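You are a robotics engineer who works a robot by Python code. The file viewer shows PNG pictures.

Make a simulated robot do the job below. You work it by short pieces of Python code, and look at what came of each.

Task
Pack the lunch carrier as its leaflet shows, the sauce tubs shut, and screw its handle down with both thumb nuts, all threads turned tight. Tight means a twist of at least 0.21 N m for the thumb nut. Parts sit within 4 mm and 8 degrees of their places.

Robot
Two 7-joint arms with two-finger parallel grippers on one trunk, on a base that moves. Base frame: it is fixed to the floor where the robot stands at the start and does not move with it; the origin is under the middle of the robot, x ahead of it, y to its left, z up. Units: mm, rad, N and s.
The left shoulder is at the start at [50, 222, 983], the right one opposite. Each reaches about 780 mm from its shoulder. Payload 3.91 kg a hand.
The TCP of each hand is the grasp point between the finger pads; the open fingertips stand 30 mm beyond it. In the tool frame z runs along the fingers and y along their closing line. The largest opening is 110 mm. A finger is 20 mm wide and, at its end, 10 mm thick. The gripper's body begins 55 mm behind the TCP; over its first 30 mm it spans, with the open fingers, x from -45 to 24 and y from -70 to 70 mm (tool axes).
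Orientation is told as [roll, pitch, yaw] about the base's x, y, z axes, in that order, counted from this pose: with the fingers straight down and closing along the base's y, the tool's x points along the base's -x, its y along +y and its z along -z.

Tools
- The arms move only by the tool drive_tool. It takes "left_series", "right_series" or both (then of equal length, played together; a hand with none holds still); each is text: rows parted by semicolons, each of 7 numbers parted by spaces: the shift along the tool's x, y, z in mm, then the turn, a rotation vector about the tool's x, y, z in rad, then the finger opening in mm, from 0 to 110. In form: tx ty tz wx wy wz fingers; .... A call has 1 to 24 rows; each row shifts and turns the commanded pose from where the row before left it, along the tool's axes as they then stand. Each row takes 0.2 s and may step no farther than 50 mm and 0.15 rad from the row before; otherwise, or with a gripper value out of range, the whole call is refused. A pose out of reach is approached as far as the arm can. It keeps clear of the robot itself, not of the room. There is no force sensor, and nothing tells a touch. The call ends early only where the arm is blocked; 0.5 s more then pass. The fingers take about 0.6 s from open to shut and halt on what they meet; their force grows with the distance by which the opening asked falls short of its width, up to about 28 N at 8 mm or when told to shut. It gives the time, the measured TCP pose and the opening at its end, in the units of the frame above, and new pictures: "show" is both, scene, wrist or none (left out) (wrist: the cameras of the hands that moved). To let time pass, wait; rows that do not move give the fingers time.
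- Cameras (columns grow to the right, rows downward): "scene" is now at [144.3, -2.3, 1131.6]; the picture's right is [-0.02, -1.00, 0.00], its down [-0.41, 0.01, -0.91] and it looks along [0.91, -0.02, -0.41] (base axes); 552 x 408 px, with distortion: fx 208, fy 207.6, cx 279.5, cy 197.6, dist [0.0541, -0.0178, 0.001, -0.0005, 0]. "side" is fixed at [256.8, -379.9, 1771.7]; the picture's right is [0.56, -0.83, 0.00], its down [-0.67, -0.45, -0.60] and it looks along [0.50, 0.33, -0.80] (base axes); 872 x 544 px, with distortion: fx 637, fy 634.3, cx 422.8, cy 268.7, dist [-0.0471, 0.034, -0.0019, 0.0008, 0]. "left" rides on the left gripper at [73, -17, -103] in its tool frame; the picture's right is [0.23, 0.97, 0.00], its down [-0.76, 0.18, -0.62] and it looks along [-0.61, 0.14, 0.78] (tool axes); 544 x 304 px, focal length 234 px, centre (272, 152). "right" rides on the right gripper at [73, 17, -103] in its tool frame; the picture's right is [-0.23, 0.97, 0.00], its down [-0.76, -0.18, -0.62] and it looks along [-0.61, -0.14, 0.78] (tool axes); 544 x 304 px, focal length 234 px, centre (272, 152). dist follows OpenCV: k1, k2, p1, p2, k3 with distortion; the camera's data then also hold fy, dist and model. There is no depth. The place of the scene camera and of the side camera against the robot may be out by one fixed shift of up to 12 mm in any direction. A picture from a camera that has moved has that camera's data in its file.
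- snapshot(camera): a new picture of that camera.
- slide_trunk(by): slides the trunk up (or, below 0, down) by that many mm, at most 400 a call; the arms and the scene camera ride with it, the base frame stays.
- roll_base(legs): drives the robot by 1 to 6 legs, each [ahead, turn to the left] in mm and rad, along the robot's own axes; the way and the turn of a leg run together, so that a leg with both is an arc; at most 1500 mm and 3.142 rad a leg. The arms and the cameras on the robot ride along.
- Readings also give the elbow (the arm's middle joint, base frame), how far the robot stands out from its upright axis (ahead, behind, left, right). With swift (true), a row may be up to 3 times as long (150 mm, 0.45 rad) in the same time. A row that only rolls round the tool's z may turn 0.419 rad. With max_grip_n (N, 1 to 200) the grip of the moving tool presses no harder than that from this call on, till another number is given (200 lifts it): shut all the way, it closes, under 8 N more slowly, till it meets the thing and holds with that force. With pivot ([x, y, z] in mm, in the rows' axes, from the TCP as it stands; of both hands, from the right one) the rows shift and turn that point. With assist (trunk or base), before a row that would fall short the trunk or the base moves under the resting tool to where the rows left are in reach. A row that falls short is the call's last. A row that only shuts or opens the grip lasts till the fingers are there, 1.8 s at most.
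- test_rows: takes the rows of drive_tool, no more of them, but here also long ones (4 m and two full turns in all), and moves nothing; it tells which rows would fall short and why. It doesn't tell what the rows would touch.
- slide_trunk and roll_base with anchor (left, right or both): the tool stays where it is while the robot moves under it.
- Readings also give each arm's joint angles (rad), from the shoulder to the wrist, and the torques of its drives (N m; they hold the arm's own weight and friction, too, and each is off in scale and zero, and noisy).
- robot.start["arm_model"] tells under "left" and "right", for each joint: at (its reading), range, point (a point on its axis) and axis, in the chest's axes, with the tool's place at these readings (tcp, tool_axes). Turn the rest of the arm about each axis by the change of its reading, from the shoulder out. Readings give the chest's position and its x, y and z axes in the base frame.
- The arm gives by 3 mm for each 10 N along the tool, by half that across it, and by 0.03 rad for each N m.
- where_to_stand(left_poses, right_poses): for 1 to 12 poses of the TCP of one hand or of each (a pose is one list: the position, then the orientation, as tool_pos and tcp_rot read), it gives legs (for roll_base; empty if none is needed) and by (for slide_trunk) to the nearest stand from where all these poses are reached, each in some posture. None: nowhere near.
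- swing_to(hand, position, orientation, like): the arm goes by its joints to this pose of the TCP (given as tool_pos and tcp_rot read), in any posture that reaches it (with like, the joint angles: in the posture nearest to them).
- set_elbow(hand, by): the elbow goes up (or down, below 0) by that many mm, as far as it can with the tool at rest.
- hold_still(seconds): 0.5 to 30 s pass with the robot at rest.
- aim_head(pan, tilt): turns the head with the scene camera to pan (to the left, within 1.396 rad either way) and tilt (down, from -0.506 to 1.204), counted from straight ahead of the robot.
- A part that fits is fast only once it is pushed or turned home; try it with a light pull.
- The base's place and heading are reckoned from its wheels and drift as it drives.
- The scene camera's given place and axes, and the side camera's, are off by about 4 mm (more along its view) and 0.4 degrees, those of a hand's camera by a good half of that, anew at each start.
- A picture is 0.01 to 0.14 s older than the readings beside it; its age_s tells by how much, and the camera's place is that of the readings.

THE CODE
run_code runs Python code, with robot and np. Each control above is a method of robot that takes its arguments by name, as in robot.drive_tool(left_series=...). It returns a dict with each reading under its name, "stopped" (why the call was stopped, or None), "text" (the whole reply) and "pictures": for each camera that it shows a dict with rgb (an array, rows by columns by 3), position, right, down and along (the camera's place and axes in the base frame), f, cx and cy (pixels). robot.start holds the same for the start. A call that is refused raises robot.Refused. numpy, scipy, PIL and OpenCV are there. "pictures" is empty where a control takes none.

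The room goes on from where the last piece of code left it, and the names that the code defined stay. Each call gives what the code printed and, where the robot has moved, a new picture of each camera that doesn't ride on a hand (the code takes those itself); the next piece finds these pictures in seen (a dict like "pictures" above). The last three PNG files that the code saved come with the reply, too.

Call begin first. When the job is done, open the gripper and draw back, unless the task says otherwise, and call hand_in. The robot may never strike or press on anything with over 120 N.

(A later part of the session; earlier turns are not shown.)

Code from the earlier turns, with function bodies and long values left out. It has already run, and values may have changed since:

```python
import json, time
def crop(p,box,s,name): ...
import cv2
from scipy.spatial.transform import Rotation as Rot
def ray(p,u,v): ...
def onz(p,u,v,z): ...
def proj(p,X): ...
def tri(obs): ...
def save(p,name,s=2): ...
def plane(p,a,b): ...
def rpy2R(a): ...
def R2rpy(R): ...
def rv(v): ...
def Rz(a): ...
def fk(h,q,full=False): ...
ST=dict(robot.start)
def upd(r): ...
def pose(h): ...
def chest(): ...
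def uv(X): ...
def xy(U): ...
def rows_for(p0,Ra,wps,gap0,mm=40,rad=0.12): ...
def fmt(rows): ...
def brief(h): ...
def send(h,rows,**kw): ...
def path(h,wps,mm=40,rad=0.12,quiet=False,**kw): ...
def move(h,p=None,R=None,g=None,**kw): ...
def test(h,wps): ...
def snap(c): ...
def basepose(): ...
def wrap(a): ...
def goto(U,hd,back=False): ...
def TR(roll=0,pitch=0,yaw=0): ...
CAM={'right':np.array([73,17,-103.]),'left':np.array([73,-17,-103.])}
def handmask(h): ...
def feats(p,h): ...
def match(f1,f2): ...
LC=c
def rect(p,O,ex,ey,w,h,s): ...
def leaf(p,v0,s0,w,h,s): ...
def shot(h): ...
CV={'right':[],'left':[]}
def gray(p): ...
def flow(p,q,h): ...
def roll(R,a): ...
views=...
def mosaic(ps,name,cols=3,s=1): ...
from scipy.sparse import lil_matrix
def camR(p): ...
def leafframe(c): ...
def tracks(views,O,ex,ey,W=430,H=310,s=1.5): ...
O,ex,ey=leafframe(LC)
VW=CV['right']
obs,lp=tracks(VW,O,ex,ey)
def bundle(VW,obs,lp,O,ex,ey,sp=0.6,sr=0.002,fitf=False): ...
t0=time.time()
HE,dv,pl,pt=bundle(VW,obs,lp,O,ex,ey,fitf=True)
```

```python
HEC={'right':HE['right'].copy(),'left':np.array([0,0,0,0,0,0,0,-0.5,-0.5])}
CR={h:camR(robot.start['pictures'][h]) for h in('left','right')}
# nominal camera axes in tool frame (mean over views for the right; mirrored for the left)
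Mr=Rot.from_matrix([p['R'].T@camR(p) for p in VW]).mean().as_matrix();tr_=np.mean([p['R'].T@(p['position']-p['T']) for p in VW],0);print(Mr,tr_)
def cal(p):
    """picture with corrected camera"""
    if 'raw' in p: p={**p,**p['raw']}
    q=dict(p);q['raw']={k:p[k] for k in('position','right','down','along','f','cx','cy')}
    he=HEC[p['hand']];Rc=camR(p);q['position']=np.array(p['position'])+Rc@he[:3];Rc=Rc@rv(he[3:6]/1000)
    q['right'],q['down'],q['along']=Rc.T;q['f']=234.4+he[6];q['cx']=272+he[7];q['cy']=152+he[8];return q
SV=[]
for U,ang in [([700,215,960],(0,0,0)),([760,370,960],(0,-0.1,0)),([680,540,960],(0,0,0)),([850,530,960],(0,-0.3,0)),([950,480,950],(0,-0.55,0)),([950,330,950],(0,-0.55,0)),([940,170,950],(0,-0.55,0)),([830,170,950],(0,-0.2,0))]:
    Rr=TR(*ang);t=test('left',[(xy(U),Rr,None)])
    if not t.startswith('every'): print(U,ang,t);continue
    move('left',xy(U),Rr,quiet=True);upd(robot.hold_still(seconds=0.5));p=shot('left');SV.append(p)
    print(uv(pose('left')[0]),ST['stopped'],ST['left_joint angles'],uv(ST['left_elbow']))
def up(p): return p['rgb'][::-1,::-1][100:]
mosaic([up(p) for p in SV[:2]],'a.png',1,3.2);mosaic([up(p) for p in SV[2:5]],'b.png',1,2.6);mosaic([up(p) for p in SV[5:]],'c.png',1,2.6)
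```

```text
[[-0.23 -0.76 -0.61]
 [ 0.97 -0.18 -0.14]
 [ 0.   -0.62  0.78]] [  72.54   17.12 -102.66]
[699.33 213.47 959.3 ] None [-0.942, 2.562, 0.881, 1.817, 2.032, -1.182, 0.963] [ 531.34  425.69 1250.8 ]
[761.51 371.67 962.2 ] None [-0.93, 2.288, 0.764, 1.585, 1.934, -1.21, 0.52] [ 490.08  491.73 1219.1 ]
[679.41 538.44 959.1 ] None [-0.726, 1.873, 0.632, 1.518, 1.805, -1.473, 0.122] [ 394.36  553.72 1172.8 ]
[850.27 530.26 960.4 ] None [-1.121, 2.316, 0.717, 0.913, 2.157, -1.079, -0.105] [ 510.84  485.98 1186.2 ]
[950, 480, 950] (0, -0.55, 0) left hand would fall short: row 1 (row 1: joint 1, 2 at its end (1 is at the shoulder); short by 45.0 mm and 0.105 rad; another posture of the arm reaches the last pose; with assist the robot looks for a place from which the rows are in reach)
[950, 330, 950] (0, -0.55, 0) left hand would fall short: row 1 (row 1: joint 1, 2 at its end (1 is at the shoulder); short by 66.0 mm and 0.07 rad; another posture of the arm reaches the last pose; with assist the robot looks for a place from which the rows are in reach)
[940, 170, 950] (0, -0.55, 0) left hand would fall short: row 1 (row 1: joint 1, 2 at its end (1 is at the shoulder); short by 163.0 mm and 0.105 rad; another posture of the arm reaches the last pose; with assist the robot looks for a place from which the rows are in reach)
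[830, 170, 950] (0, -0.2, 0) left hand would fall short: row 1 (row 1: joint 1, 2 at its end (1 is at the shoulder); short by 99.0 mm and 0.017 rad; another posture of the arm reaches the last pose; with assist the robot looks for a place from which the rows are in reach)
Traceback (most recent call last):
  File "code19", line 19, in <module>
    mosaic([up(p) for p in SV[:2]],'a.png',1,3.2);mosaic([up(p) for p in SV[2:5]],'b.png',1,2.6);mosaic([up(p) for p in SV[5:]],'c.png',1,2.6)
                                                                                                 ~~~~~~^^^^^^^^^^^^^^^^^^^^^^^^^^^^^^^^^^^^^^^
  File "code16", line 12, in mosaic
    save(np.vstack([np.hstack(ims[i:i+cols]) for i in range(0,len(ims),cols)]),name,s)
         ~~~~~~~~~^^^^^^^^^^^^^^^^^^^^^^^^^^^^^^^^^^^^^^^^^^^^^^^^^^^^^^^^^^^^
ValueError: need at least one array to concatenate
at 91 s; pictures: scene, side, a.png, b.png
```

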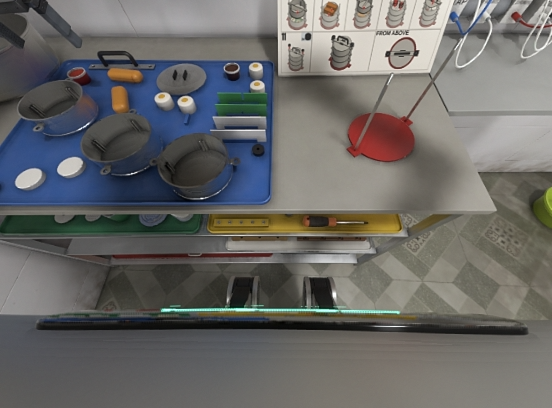

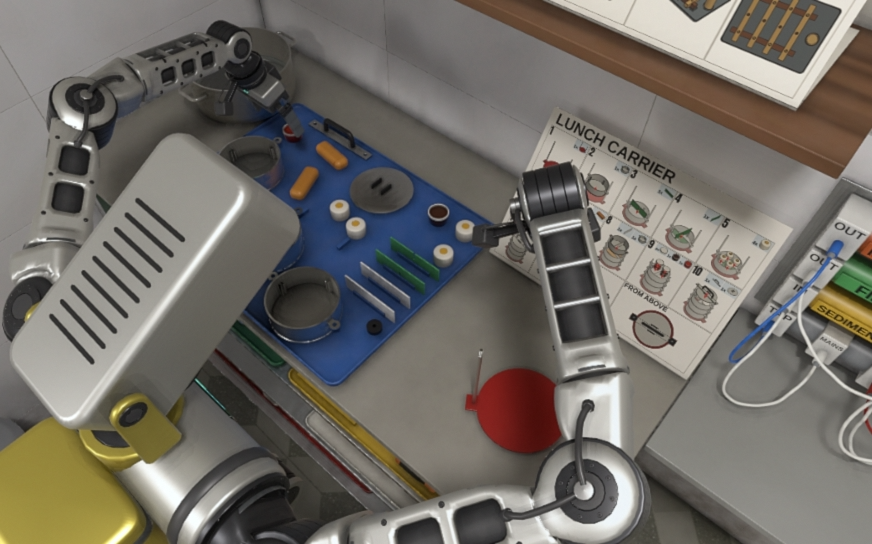

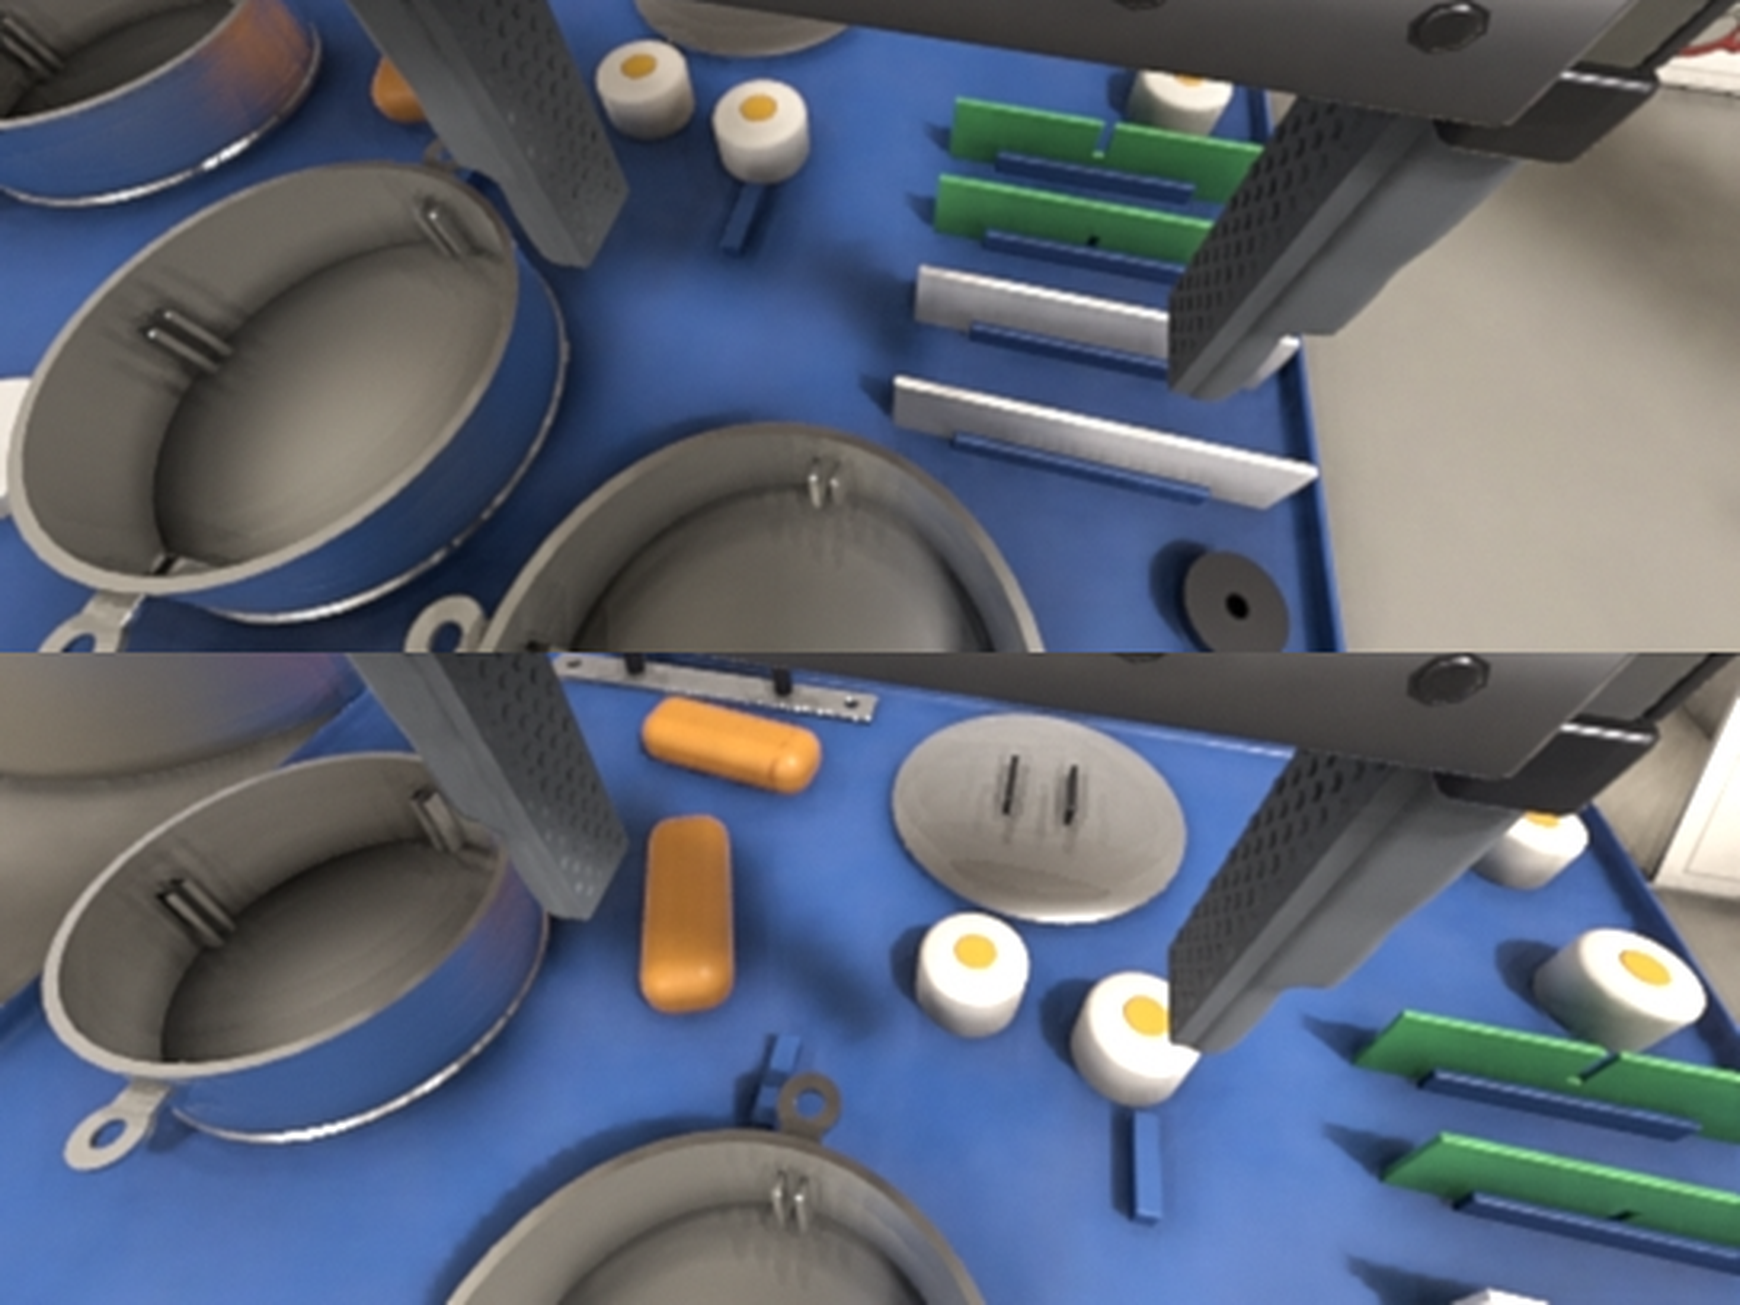

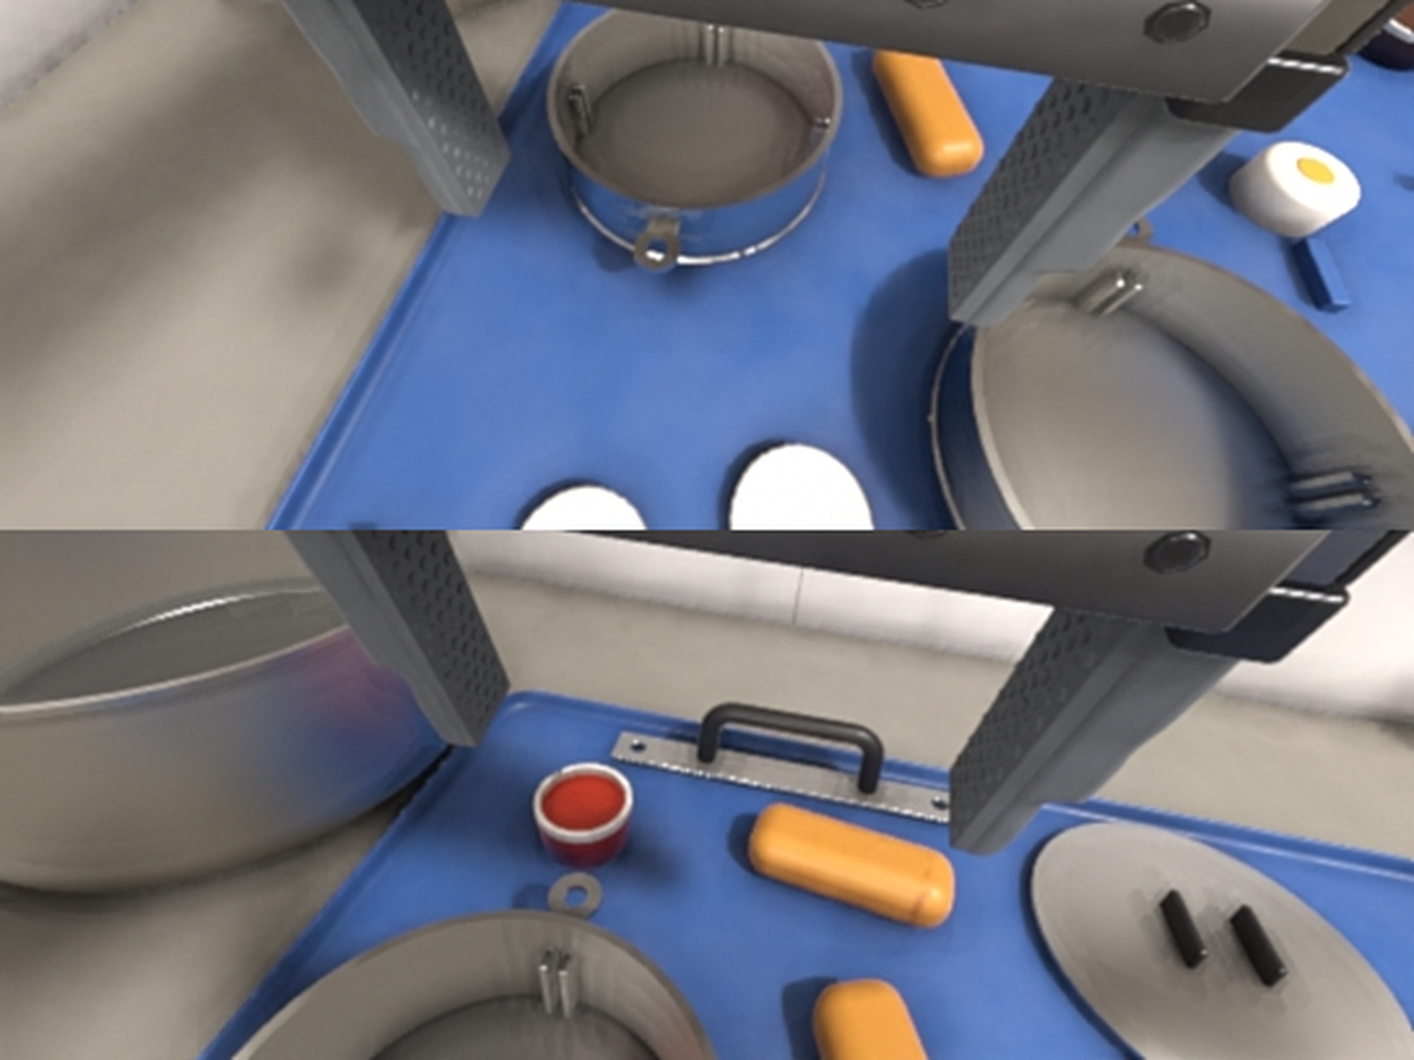

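```python
path('left',[(xy([780,480,1080]),TR(0,-0.1,0),None),(xy([600,450,1120]),TR(0,0,0),None)])
T,Rr=pose('left')
try:
    r=upd(robot.swing_to(hand='left',position=list(xy([620,400,1120])),orientation=list(R2rpy(TR(0,0,0))),like=[2.1,0.7,-1.75,1.5,1.69,-1.5,0.94]));print(r['text'])
except robot.Refused as e: print('refused',e)
```

```text
left pos [655.7, 368.5, 1120.0] rot [-0.002, -0.005, -0.139] gap 109.8 q [-0.07, 1.948, 0.48, 1.817, 2.053, -1.834, 0.417] elb [410.8, 497.6, 1223.2] chest z 1106.8 stopped None
time_s: 98.3
left_tool_pos: [668.3, 312.9, 1119.6]
left_tcp_rot: [-0.001, 0.001, -0.13]
left_finger_gap: 109.8
left_joint angles: [2.557, 1.19, -2.068, 1.84, 2.018, -1.897, 0.637]
left_joint torques: [7.44, -7.27, 5.11, -2.02, -0.04, 0.03, 0.0]
left_elbow: [460.4, 487.6, 1208.9]
right_tool_pos: [770.7, -256.0, 1121.0]
right_tcp_rot: [0.234, -0.329, -0.775]
right_finger_gap: 110.0
right_joint angles: [2.119, 0.695, -1.751, 1.529, -1.457, 1.494, -1.723]
right_joint torques: [11.5, -1.04, 5.63, -1.95, -0.21, -0.25, -0.03]
right_elbow: [472.2, -411.2, 1232.0]
trunk travel left (down, up): [-351.0, 132.0]
robot x, y, heading: [266.8, 16.9, -0.132]
stands out: [587.0, 293.0, 560.0, 465.0]
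chest position: [268.5, 17.1, 1109.8]
chest axes: [[0.9909, -0.1345, 0.0001], [0.1345, 0.9909, 0.0], [-0.0001, 0.0, 1.0]]
head pan, tilt: [0.0, 1.098]
at 98 s; pictures: scene, side
```

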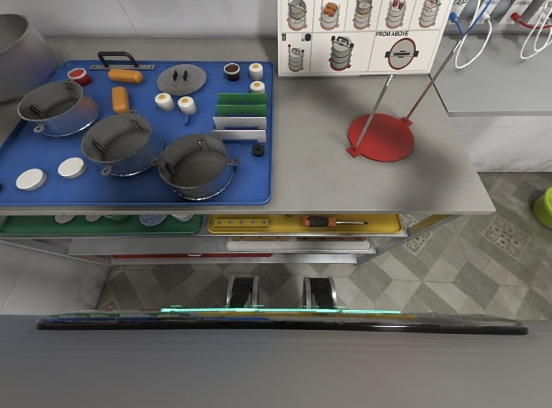

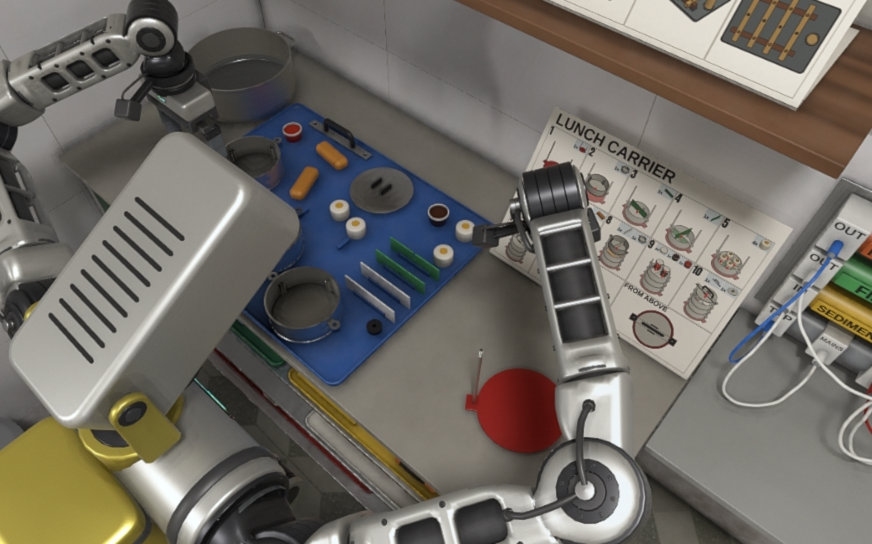

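```python
move('right',xy([720,-260,1140]),TR(0,-0.2,0),quiet=True)
def RB(X): 
    x,y,th=basepose();return Rz(th)@np.array(X,float)+[x,y,0]
def RBR(R): return Rz(basepose()[2])@R
# tool z to the robot's right, tool x down
Rh=RBR(np.array([[0,0,-1],[1,0,0],[0,-1,0]],float).T);print(np.linalg.det(Rh))
Rh=TR(-1.2,0,0)
wp=[(RB([370,120,1140]),TR(-0.6,0,0),None),(RB([370,-30,1140]),TR(-1.3,0,0),40)]
print(test('left',wp))
path('left',wp)
r=upd(robot.aim_head(pan=0.1,tilt=0.4));HV=[(r['pictures']['scene'],pose('left'))]
for a in (-0.8,-1.57):
    Rr=roll(TR(-1.3,0,0),a);print(test('left',[(None,Rr,None)]));move('left',None,Rr);HV.append((snap('scene'),pose('left')))
mosaic([h[0]['rgb'][60:330,100:480] for h in HV],'a.png',2,2.5)
```

```text
0.9999999999999999
every row is in reach
left pos [626.7, -61.0, 1141.6] rot [-1.296, -0.003, -0.134] gap 39.6 q [1.822, 0.803, -1.559, 2.072, 2.484, -0.457, 0.873] elb [587.1, 400.1, 1165.8] chest z 1109.5 stopped None
every row is in reach
left pos [627.3, -62.4, 1140.0] rot [-1.199, 0.76, 0.122] gap 39.6 q [1.796, 0.801, -1.538, 2.063, 2.491, -0.471, 1.653] elb [586.8, 397.9, 1156.4] chest z 1107.2 stopped None
every row is in reach
left pos [628.3, -61.9, 1140.0] rot [0.012, 1.304, 1.445] gap 39.6 q [1.82, 0.801, -1.564, 2.063, 2.513, -0.459, 2.416] elb [586.6, 399.1, 1164.3] chest z 1106.7 stopped None
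at 108 s; pictures: scene, side, a.png
```

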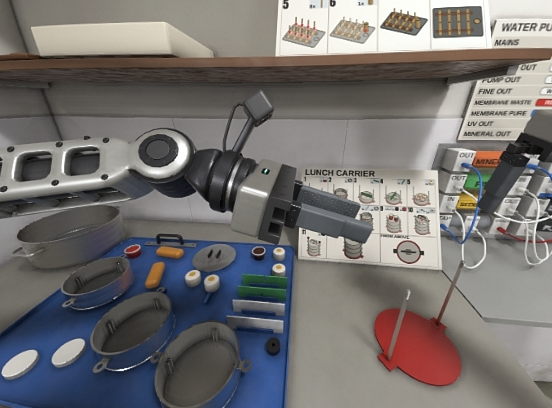

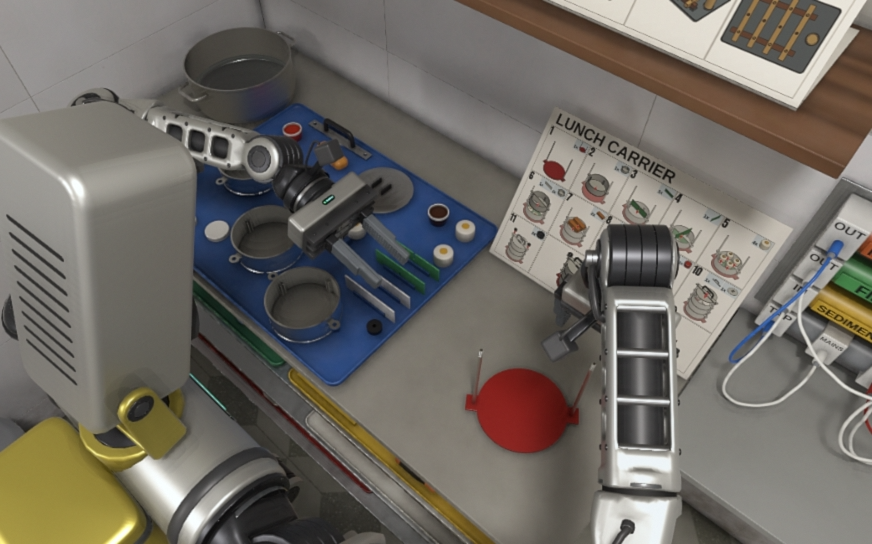

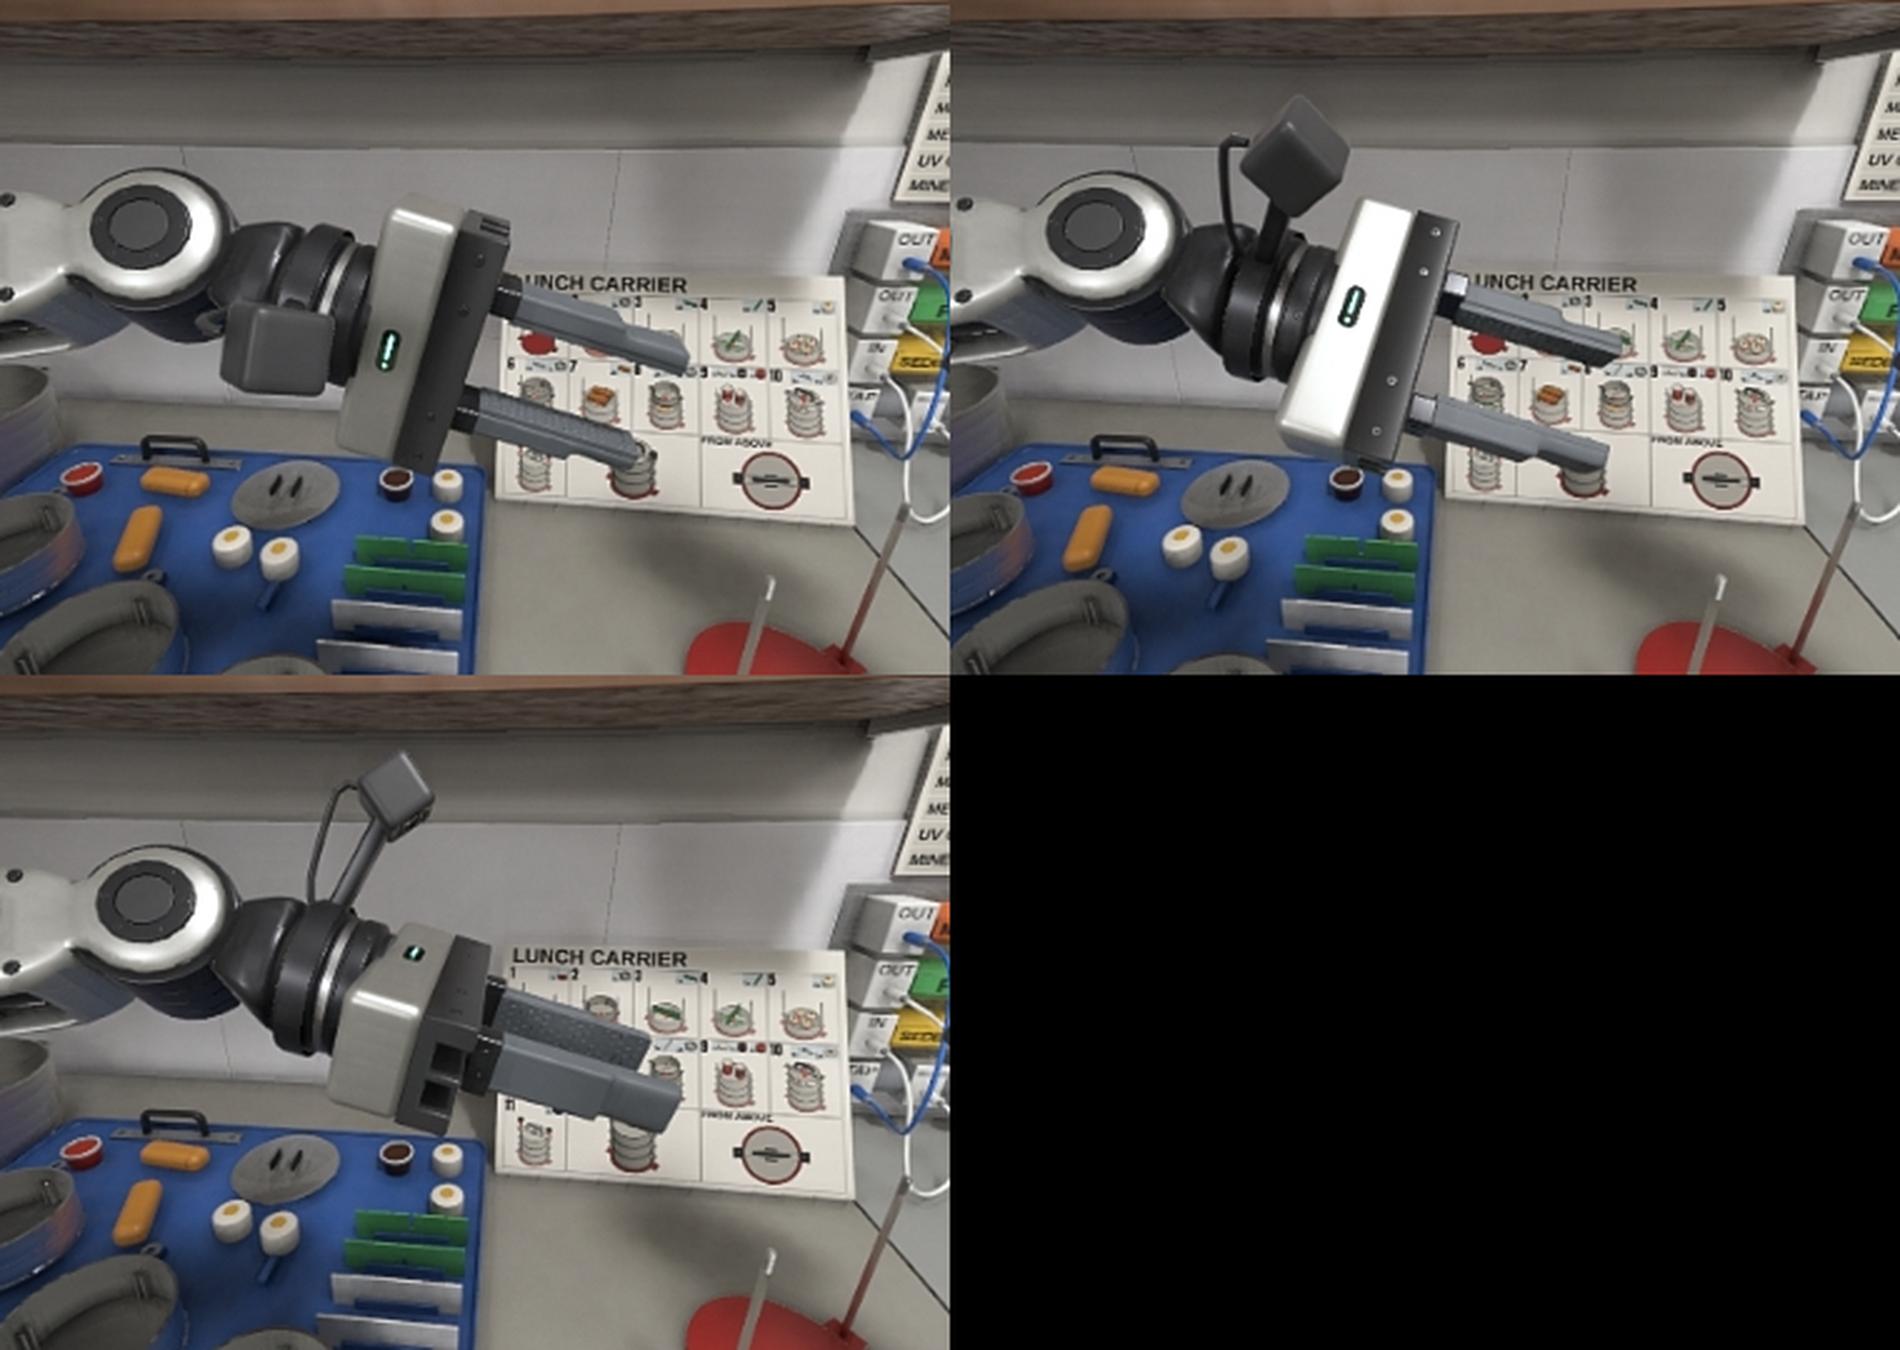

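```python
def intool(p,T,R):
    q=dict(p);q['position']=R.T@(np.array(p['position'])-T)
    for k in('right','down','along'): q[k]=R.T@np.array(p[k])
    return q
HT=[intool(p,*ps) for p,ps in HV]
f=lambda a,b:(a/2.5+100,b/2.5+60)
print('cube',tri([(HT[0],*f(278,347)),(HT[1],*f(346,155)),(HT[2],*f(397,118))]))
print('led',tri([(HT[0],*f(388,351)),(HT[1],*f(402,307)),(HT[2],*f(414,278))]))
def onplane(p,u,v,n,c):
    o,d=ray(p,u,v);n=np.array(n,float);return o+d*(c-n@o)/(n@d)
for nm,a in [('cube top',(403,76)),('cube fwd',(437,122)),('cube low',(398,165)),('cube back',(357,113))]: print(nm,onplane(HT[2],*f(*a),[0,1,0],-22))
print(HT[2]['position'])
for nm,a,y in [('tip lo',(668,458),30),('tip hi',(686,420),30),('step lo',(597,440),35),('step hi',(614,402),35),('base lo',(487,415),35),('base hi',(497,372),35),('body a',(398,447),62),('body b',(440,458),62),('body c',(326,415),62),('body d',(350,320),62),('body e',(466,350),62)]:
    print(nm,onplane(HT[2],*f(*a),[0,1,0],y*np.sign(HT[2]['position'][1])))
path('left',[(RB([370,60,1140]),TR(-0.7,0,0),110),(xy([700,200,1100]),TR(0,-0.5,-0.5),None)])
p=shot('left');save(p,'a.png',2)
```

```text
cube (array([  89.34,  -26.73, -115.55]), [3.3, 2.6, 2.8])
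led (array([ 28.41,  -6.78, -89.47]), [1.6, 1.7, 1.3])
cube top [ 108.58  -22.   -116.31]
cube fwd [ 95.42 -22.   -97.95]
cube low [  73.68  -22.   -110.52]
cube back [  89.48  -22.   -132.67]
[102.73 222.88 -69.03]
tip lo [-3.14 30.   35.58]
tip hi [15.99 30.   34.62]
step lo [-1.73 35.    3.36]
step hi [16.93 35.    3.1 ]
base lo [ -5.03  35.   -42.7 ]
base hi [ 15.13  35.   -44.67]
body a [-13.18  62.   -73.78]
body b [-12.69  62.   -57.66]
body c [  -8.36   62.   -102.33]
body d [  30.99   62.   -100.93]
body e [ 32.35  62.   -60.54]
left pos [719.1, 105.8, 1101.0] rot [0.009, -0.496, -0.638] gap 110.0 q [1.936, 0.894, -1.442, 2.028, 1.649, -1.449, 0.679] elb [565.4, 421.8, 1188.4] chest z 1112.6 stopped None
at 113 s; pictures: scene, side, a.png
```

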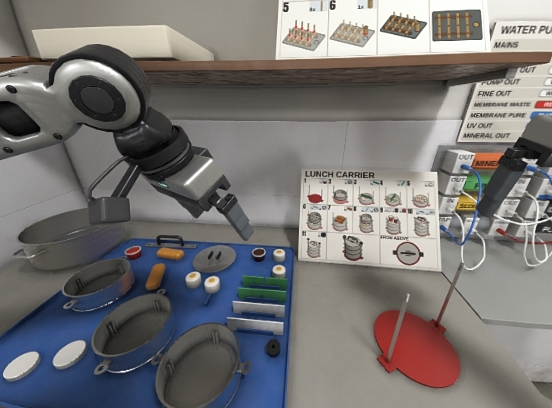

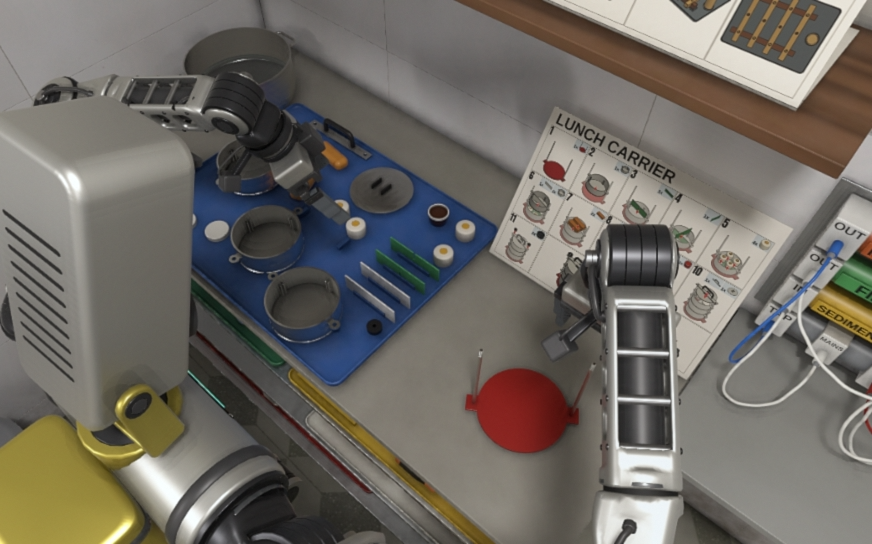

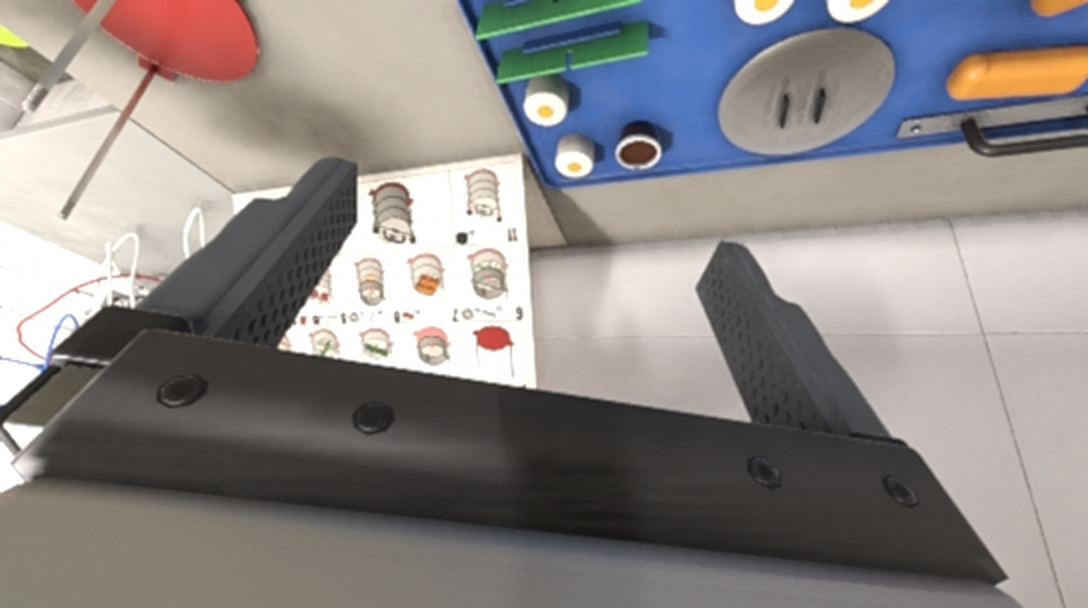

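```python
move('left',xy([700,200,1130]),TR(0,-0.2,0),quiet=True)
r=upd(robot.roll_base(legs=[[0,-0.65]]));print(ST['robot x, y, heading'],ST['stopped'],ST['stands out']);brief('left');brief('right')
for nm,U,ang in [('carrier',[742,-179,900],(0,0,0)),('far rod',[778,-245,1030],(0,0,0)),('tinC',[640,215,900],(0,0,0)),('tinA',[745,530,900],(0,0,0)),('nut1',[603,620,870],(0,0,0)),('tubB',[955,180,875],(0,0,0)),('egg3',[956,114,875],(0,0,0)),('lid',[943,318,865],(0,0,0)),('roll1',[939,464,870],(0,0,0)),('roll1',[939,464,870],(0,-0.25,0.5)),('tubR',[931,576,870],(0,-0.45,0.65)),('handle',[993,494,880],(0,-0.5,0))]:
    print(nm,test('left',[(xy([U[0],U[1],1030]),TR(*ang),None),(xy(U),None,None)]))
r=upd(robot.aim_head(pan=0.55,tilt=0.85))
```

```text
[267.2, 16.7, -0.763] None [489.0, 293.0, 451.0, 525.0]
left pos [685.1, -181.7, 1130.3] rot [-0.007, -0.199, -0.761] gap 110.0 q [2.049, 0.661, -1.508, 1.73, 1.833, -1.758, 1.105] elb [735.2, 110.1, 1227.4] chest z 1114.6 stopped None
right pos [381.4, -524.9, 1138.5] rot [0.0, -0.198, -0.76] gap 110.0 q [2.196, 0.993, -1.717, 1.607, -1.328, 1.775, -2.524] elb [92.5, -453.5, 1216.9] chest z 1114.6 stopped None
carrier every row is in reach
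far rod every row is in reach
tinC left hand would fall short: row 2 (row 2: joint 4 at its end (1 is at the shoulder); short by 98.0 mm and 0.0 rad; the last pose is in reach with the trunk moved by -100.0 mm; with assist the robot looks for a place from which the rows are in reach)
tinA every row is in reach
nut1 left hand would fall short: row 1, 2 (row 1: joint 6 at its end (1 is at the shoulder); short by 456.0 mm and 0.419 rad; another posture of the arm reaches the last pose; with assist the robot looks for a place from which the rows are in reach)
tubB every row is in reach
egg3 every row is in reach
lid every row is in reach
roll1 every row is in reach
roll1 every row is in reach
tubR every row is in reach
handle every row is in reach
at 118 s; pictures: scene, side
```

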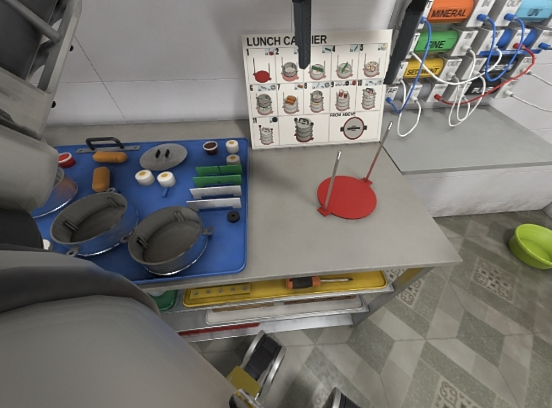

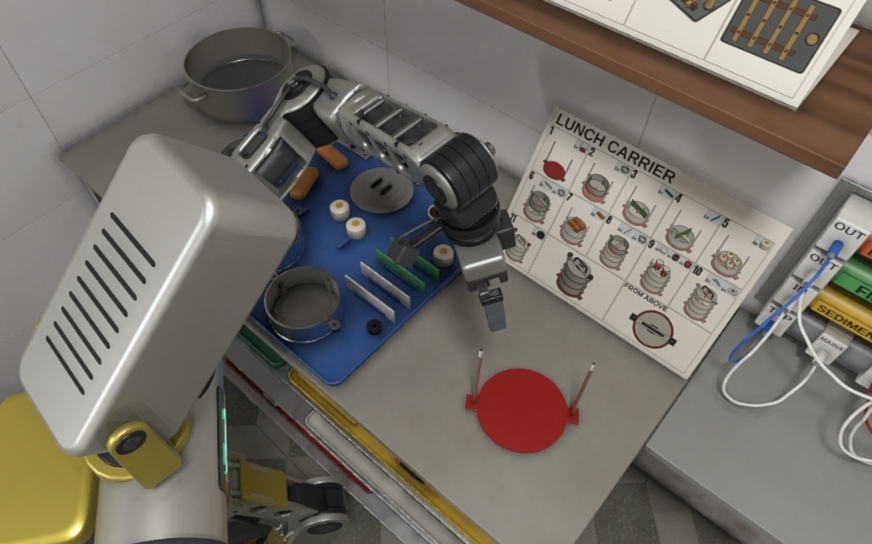

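```python
def elb(h): return uv(ST[h+'_elbow'])
views=[([880,-100,1080],(0,-0.7,-0.3),0),([900,-60,1050],(0,-0.7,0.0),0),([900,-20,1040],(0,-0.75,-0.7),0),([900,-180,1060],(0,-0.75,0.4),0),([900,-120,1060],(0,-0.35,-0.2),0),([890,-100,1060],(0,-0.8,-0.4),-0.9),([890,-100,1060],(0,-0.9,-0.4),-1.5),([900,-100,1060],(0,-0.8,-0.2),0.7),([900,-120,1060],(0,-0.95,0),1.57),([900,-120,1060],(0,-1.0,-0.1),2.3),([910,-120,1050],(0,-1.1,-0.1),3.0),([910,-60,1060],(0,-1.25,-0.5),3.2)]
for U,ang,ro in views:
    Rr=roll(TR(*ang),ro);t=test('left',[(xy(U),Rr,None)])
    if not t.startswith('every'): print(U,ang,ro,t);continue
    move('left',xy(U),Rr,quiet=True);upd(robot.hold_still(seconds=0.7));p=shot('left');CV['left'].append(p)
    print(uv(pose('left')[0]),ST['stopped'],ST['left_joint angles'],elb('left'))
    if elb('left')[2]<1090: upd(robot.set_elbow(hand='left',by=60))
mosaic(CV['left'],'a.png')
```

```text
[ 879.49  -98.73 1079.2 ] None [1.916, 0.733, -1.688, 1.606, 1.176, -1.421, 1.22] [ 721.42  219.49 1188.4 ]
[ 900.19  -60.9  1051.3 ] None [1.885, 0.742, -1.752, 1.585, 1.105, -1.522, 1.464] [ 726.07  222.45 1181.5 ]
[ 900.04  -18.94 1039.2 ] None [1.848, 1.141, -1.71, 1.799, 1.255, -1.044, 0.695] [ 701.5   334.96 1152.6 ]
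[ 899.3  -181.41 1059.  ] None [1.789, 0.087, -1.74, 0.731, 1.077, -1.686, 1.592] [ 677.41   39.03 1173.9 ]
[ 899.88 -119.57 1059.1 ] None [1.789, 0.517, -1.538, 1.1, 1.384, -1.592, 0.993] [ 726.14  152.82 1174.6 ]
[ 890.59  -99.44 1061.3 ] None [1.745, 0.805, -1.546, 1.679, 0.984, -1.351, 2.042] [ 730.89  234.5  1149.6 ]
[ 889.93 -102.05 1059.9 ] None [1.632, 0.822, -1.45, 1.749, 0.817, -1.365, 2.693] [ 731.8   241.89 1132.2 ]
[ 899.73  -98.4  1059.2 ] None [1.92, 0.709, -1.808, 1.602, 1.049, -1.361, 0.681] [ 724.82  214.51 1190.3 ]
[ 901.88 -119.4  1061.2 ] None [1.976, 0.525, -1.977, 1.525, 0.969, -1.438, 0.112] [ 714.09  165.01 1211.9 ]
[ 898.12 -120.01 1058.8 ] None [2.063, 0.541, -2.115, 1.609, 0.956, -1.306, -0.576] [ 706.57  178.72 1230.2 ]
[ 910.47 -120.25 1050.3 ] None [2.056, 0.517, -2.19, 1.614, 0.836, -1.29, -1.176] [ 708.15  167.13 1226.2 ]
[ 908.81  -59.73 1061.9 ] None [2.046, 1.007, -2.14, 1.95, 0.412, -0.941, -1.569] [ 711.59  305.25 1185.5 ]
at 148 s; pictures: scene, side, a.png
```

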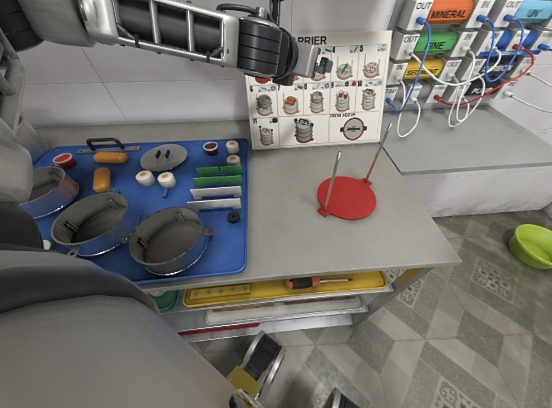

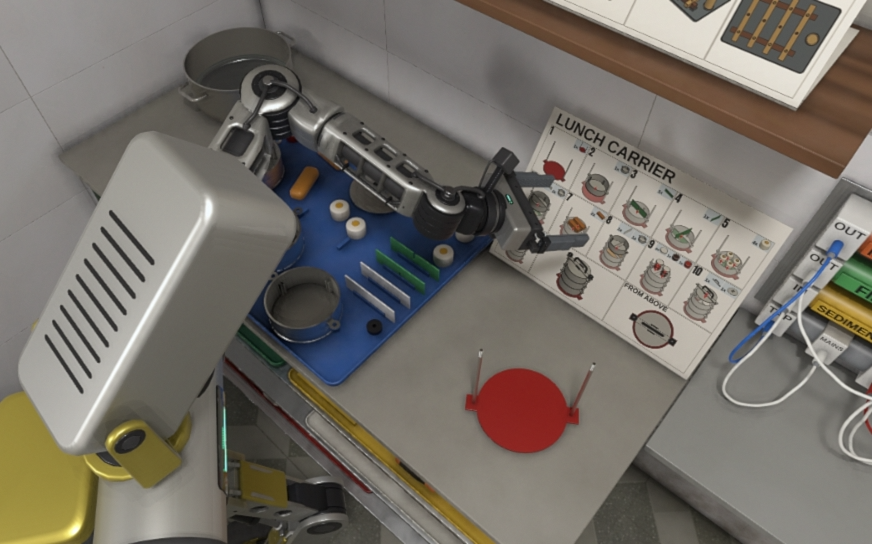

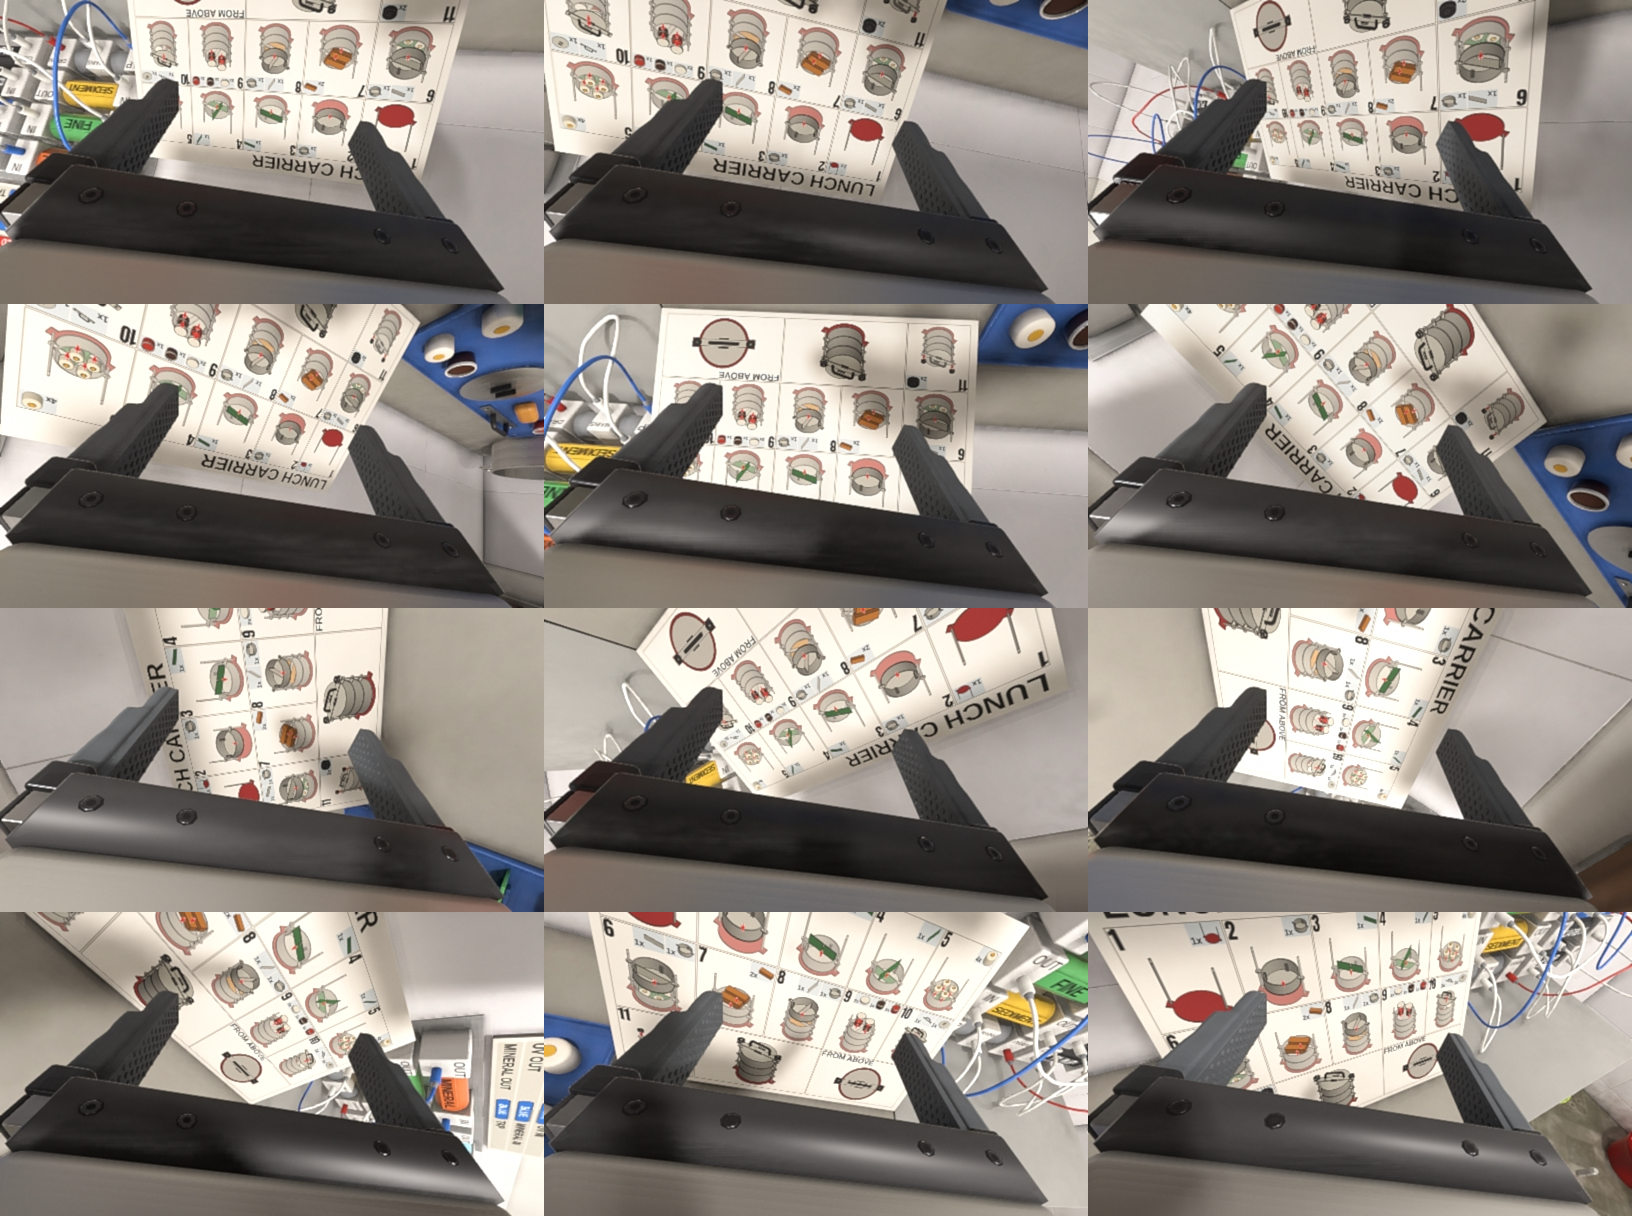

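```python
path('left',[(xy([880,-60,1080]),roll(TR(0,-0.8,-0.3),1.8),None),(xy([820,-30,1080]),roll(TR(0,-0.3,-0.2),0.3),None),(xy([780,-20,1060]),TR(0,0,-0.2),None)],rad=0.14)
obsL,lpL=tracks(CV['left'],O,ex,ey);print(obsL.shape,np.bincount(obsL[:,0].astype(int)))
HEl,dvL,plL,ptL=bundle(CV['left'],obsL,lpL,O,ex,ey,sp=0.55,sr=0.001,fitf=False)
HEr,_,_,_=bundle(CV['right'],obs,lp,O,ex,ey,sp=0.55,sr=0.001,fitf=False)
HEC['left']=HEl['left'].copy();HEC['right']=HEr['right'].copy()
Ml=Rot.from_matrix([p['R'].T@camR(p) for p in CV['left']]).mean().as_matrix();tl_=np.mean([p['R'].T@(p['position']-p['T']) for p in CV['left']],0);print(Ml,tl_)
print('left cam in tool',tl_+Ml@HEC['left'][:3],'right',tr_+Mr@HEC['right'][:3])
for p,d in zip(CV['left'],dvL):
    Tf,Rf=fk('left',p['q']);c0,cR=p['chest'];Tf=c0+cR@Tf;Rf=cR@Rf
    print(d[:3],'tool',p['T']+p['R']@tl_-p['position'],'fk',Tf+Rf@tl_-p['position'])
FG=[]
for g in (110,70,30,0):
    send('left',[[0,0,0,0,0,0,g]]);upd(robot.hold_still(seconds=0.5));FG.append(shot('left'));print(ST['left_finger_gap'])
mosaic([p['rgb'][50:200,120:420] for p in FG],'a.png',2,3.2)
```

```text
left pos [771.5, -126.0, 1056.8] rot [0.001, -0.007, -0.328] gap 110.0 q [1.85, 0.846, -1.518, 1.623, 1.768, -1.82, 1.244] elb [748.5, 152.8, 1174.6] chest z 1114.4 stopped None
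(3163, 4) [302 273 316 313 219 231 201 279 248 238 278 265]
px rms 0.0673934612148916 plane [  2.52  14.16 -11.84]
['left'] [[ 0.71 -0.39  4.13  6.01  0.02  0.49  0.   -0.45 -0.54]] 
sd [[0.22 0.46 1.27 0.59 0.73 1.22 0.   0.07 0.13]]
dv [[ 0.16 -0.11 -0.27 -0.42  0.07  0.62]
 [-0.01 -0.07 -0.6  -0.42  1.04 -0.12]
 [-0.78  0.53  0.35 -0.58  0.09  0.19]
 [ 0.36 -0.15  0.84 -0.51 -1.29 -0.71]
 [-0.06 -0.51 -0.36  0.57  0.27  0.38]
 [-0.06  0.37 -0.81 -0.12  0.43 -0.08]
 [-0.32  0.36  0.45  0.67 -0.21 -0.16]
 [ 0.51 -0.76  0.58  0.55 -0.71  0.06]
 [-0.04  0.65 -0.33  0.93  0.14 -0.39]
 [ 0.37 -0.3   0.05  0.25 -0.24  0.13]
 [ 0.34  0.13  0.1  -0.4   0.93 -0.28]
 [-0.46 -0.14 -0.01 -0.34 -0.47 -0.09]]
px rms 0.06455782301753059 plane [  2.02   6.06 -12.19]
['right'] [[ 0.67 -1.68  2.66  2.83  1.37 -3.54  0.   -0.45 -0.55]] 
sd [[0.2  0.45 0.77 0.54 0.8  1.42 0.   0.07 0.12]]
dv [[ 0.67  0.45  0.48 -1.59 -0.59 -0.76]
 [-0.84  0.6  -0.31  0.1   0.71  0.64]
 [-0.77  0.42 -0.25  1.94  0.4  -0.94]
 [-0.96  0.08  1.23  0.21  0.04  0.13]
 [ 0.59 -0.24  0.07 -0.26 -0.16  0.09]
 [ 0.42  0.17 -0.95 -0.32 -0.55  0.81]
 [ 0.73 -0.78 -0.1  -0.39 -0.38  0.35]
 [ 0.05 -0.19  0.3  -0.66  0.03  0.72]
 [-0.09 -0.9  -0.61  0.21  0.3  -0.58]
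 [-0.17  0.9  -0.23 -0.38  0.18  0.41]
 [-0.22  0.6   0.16  0.57  0.49  0.62]
 [-0.5   0.15  0.17 -0.16 -0.17  0.07]
 [ 0.05 -0.81  0.    0.34  0.18 -0.77]
 [ 1.06 -0.45  0.04  0.02 -0.63 -0.61]]
[[ 0.23 -0.76 -0.61]
 [ 0.97  0.18  0.14]
 [-0.   -0.62  0.78]] [  73.    -17.01 -102.65]
left cam in tool [ 70.96 -15.8  -99.18] right [ 72.05  17.69 -99.53]
[ 0.16 -0.11 -0.27] tool [ 0.9   0.68 -0.7 ] fk [ 1.29 -0.29  0.06]
[-0.01 -0.07 -0.6 ] tool [ 0.1  -0.07  0.45] fk [ 0.8   0.37 -0.79]
[-0.78  0.53  0.35] tool [-0.76  0.4   0.71] fk [-0.6  -0.72  0.22]
[ 0.36 -0.15  0.84] tool [ 0.51 -1.13  1.27] fk [ 0.34 -0.52  1.94]
[-0.06 -0.51 -0.36] tool [-0.33 -1.22 -0.62] fk [ 0.73 -0.37  0.62]
[-0.06  0.37 -0.81] tool [-0.01  0.94 -0.55] fk [ 0.89  1.15 -1.31]
[-0.32  0.36  0.45] tool [-0.4  -0.85  0.48] fk [-0.98 -0.72  1.41]
[ 0.51 -0.76  0.58] tool [ 0.51 -0.72  0.14] fk [ 0.48 -0.33  0.14]
[-0.04  0.65 -0.33] tool [1.38 0.9  0.09] fk [-0.62 -0.08 -0.72]
[ 0.37 -0.3   0.05] tool [-0.3  -0.13 -0.44] fk [ 0.06 -0.96 -0.54]
[0.34 0.13 0.1 ] tool [ 0.79 -0.24 -0.44] fk [ 0.17 -0.26 -0.38]
[-0.46 -0.14 -0.01] tool [-1.41  0.18  0.99] fk [ 0.09 -0.63  0.36]
110.0
70.0
30.1
0.0
at 159 s; pictures: scene, side, a.png
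```

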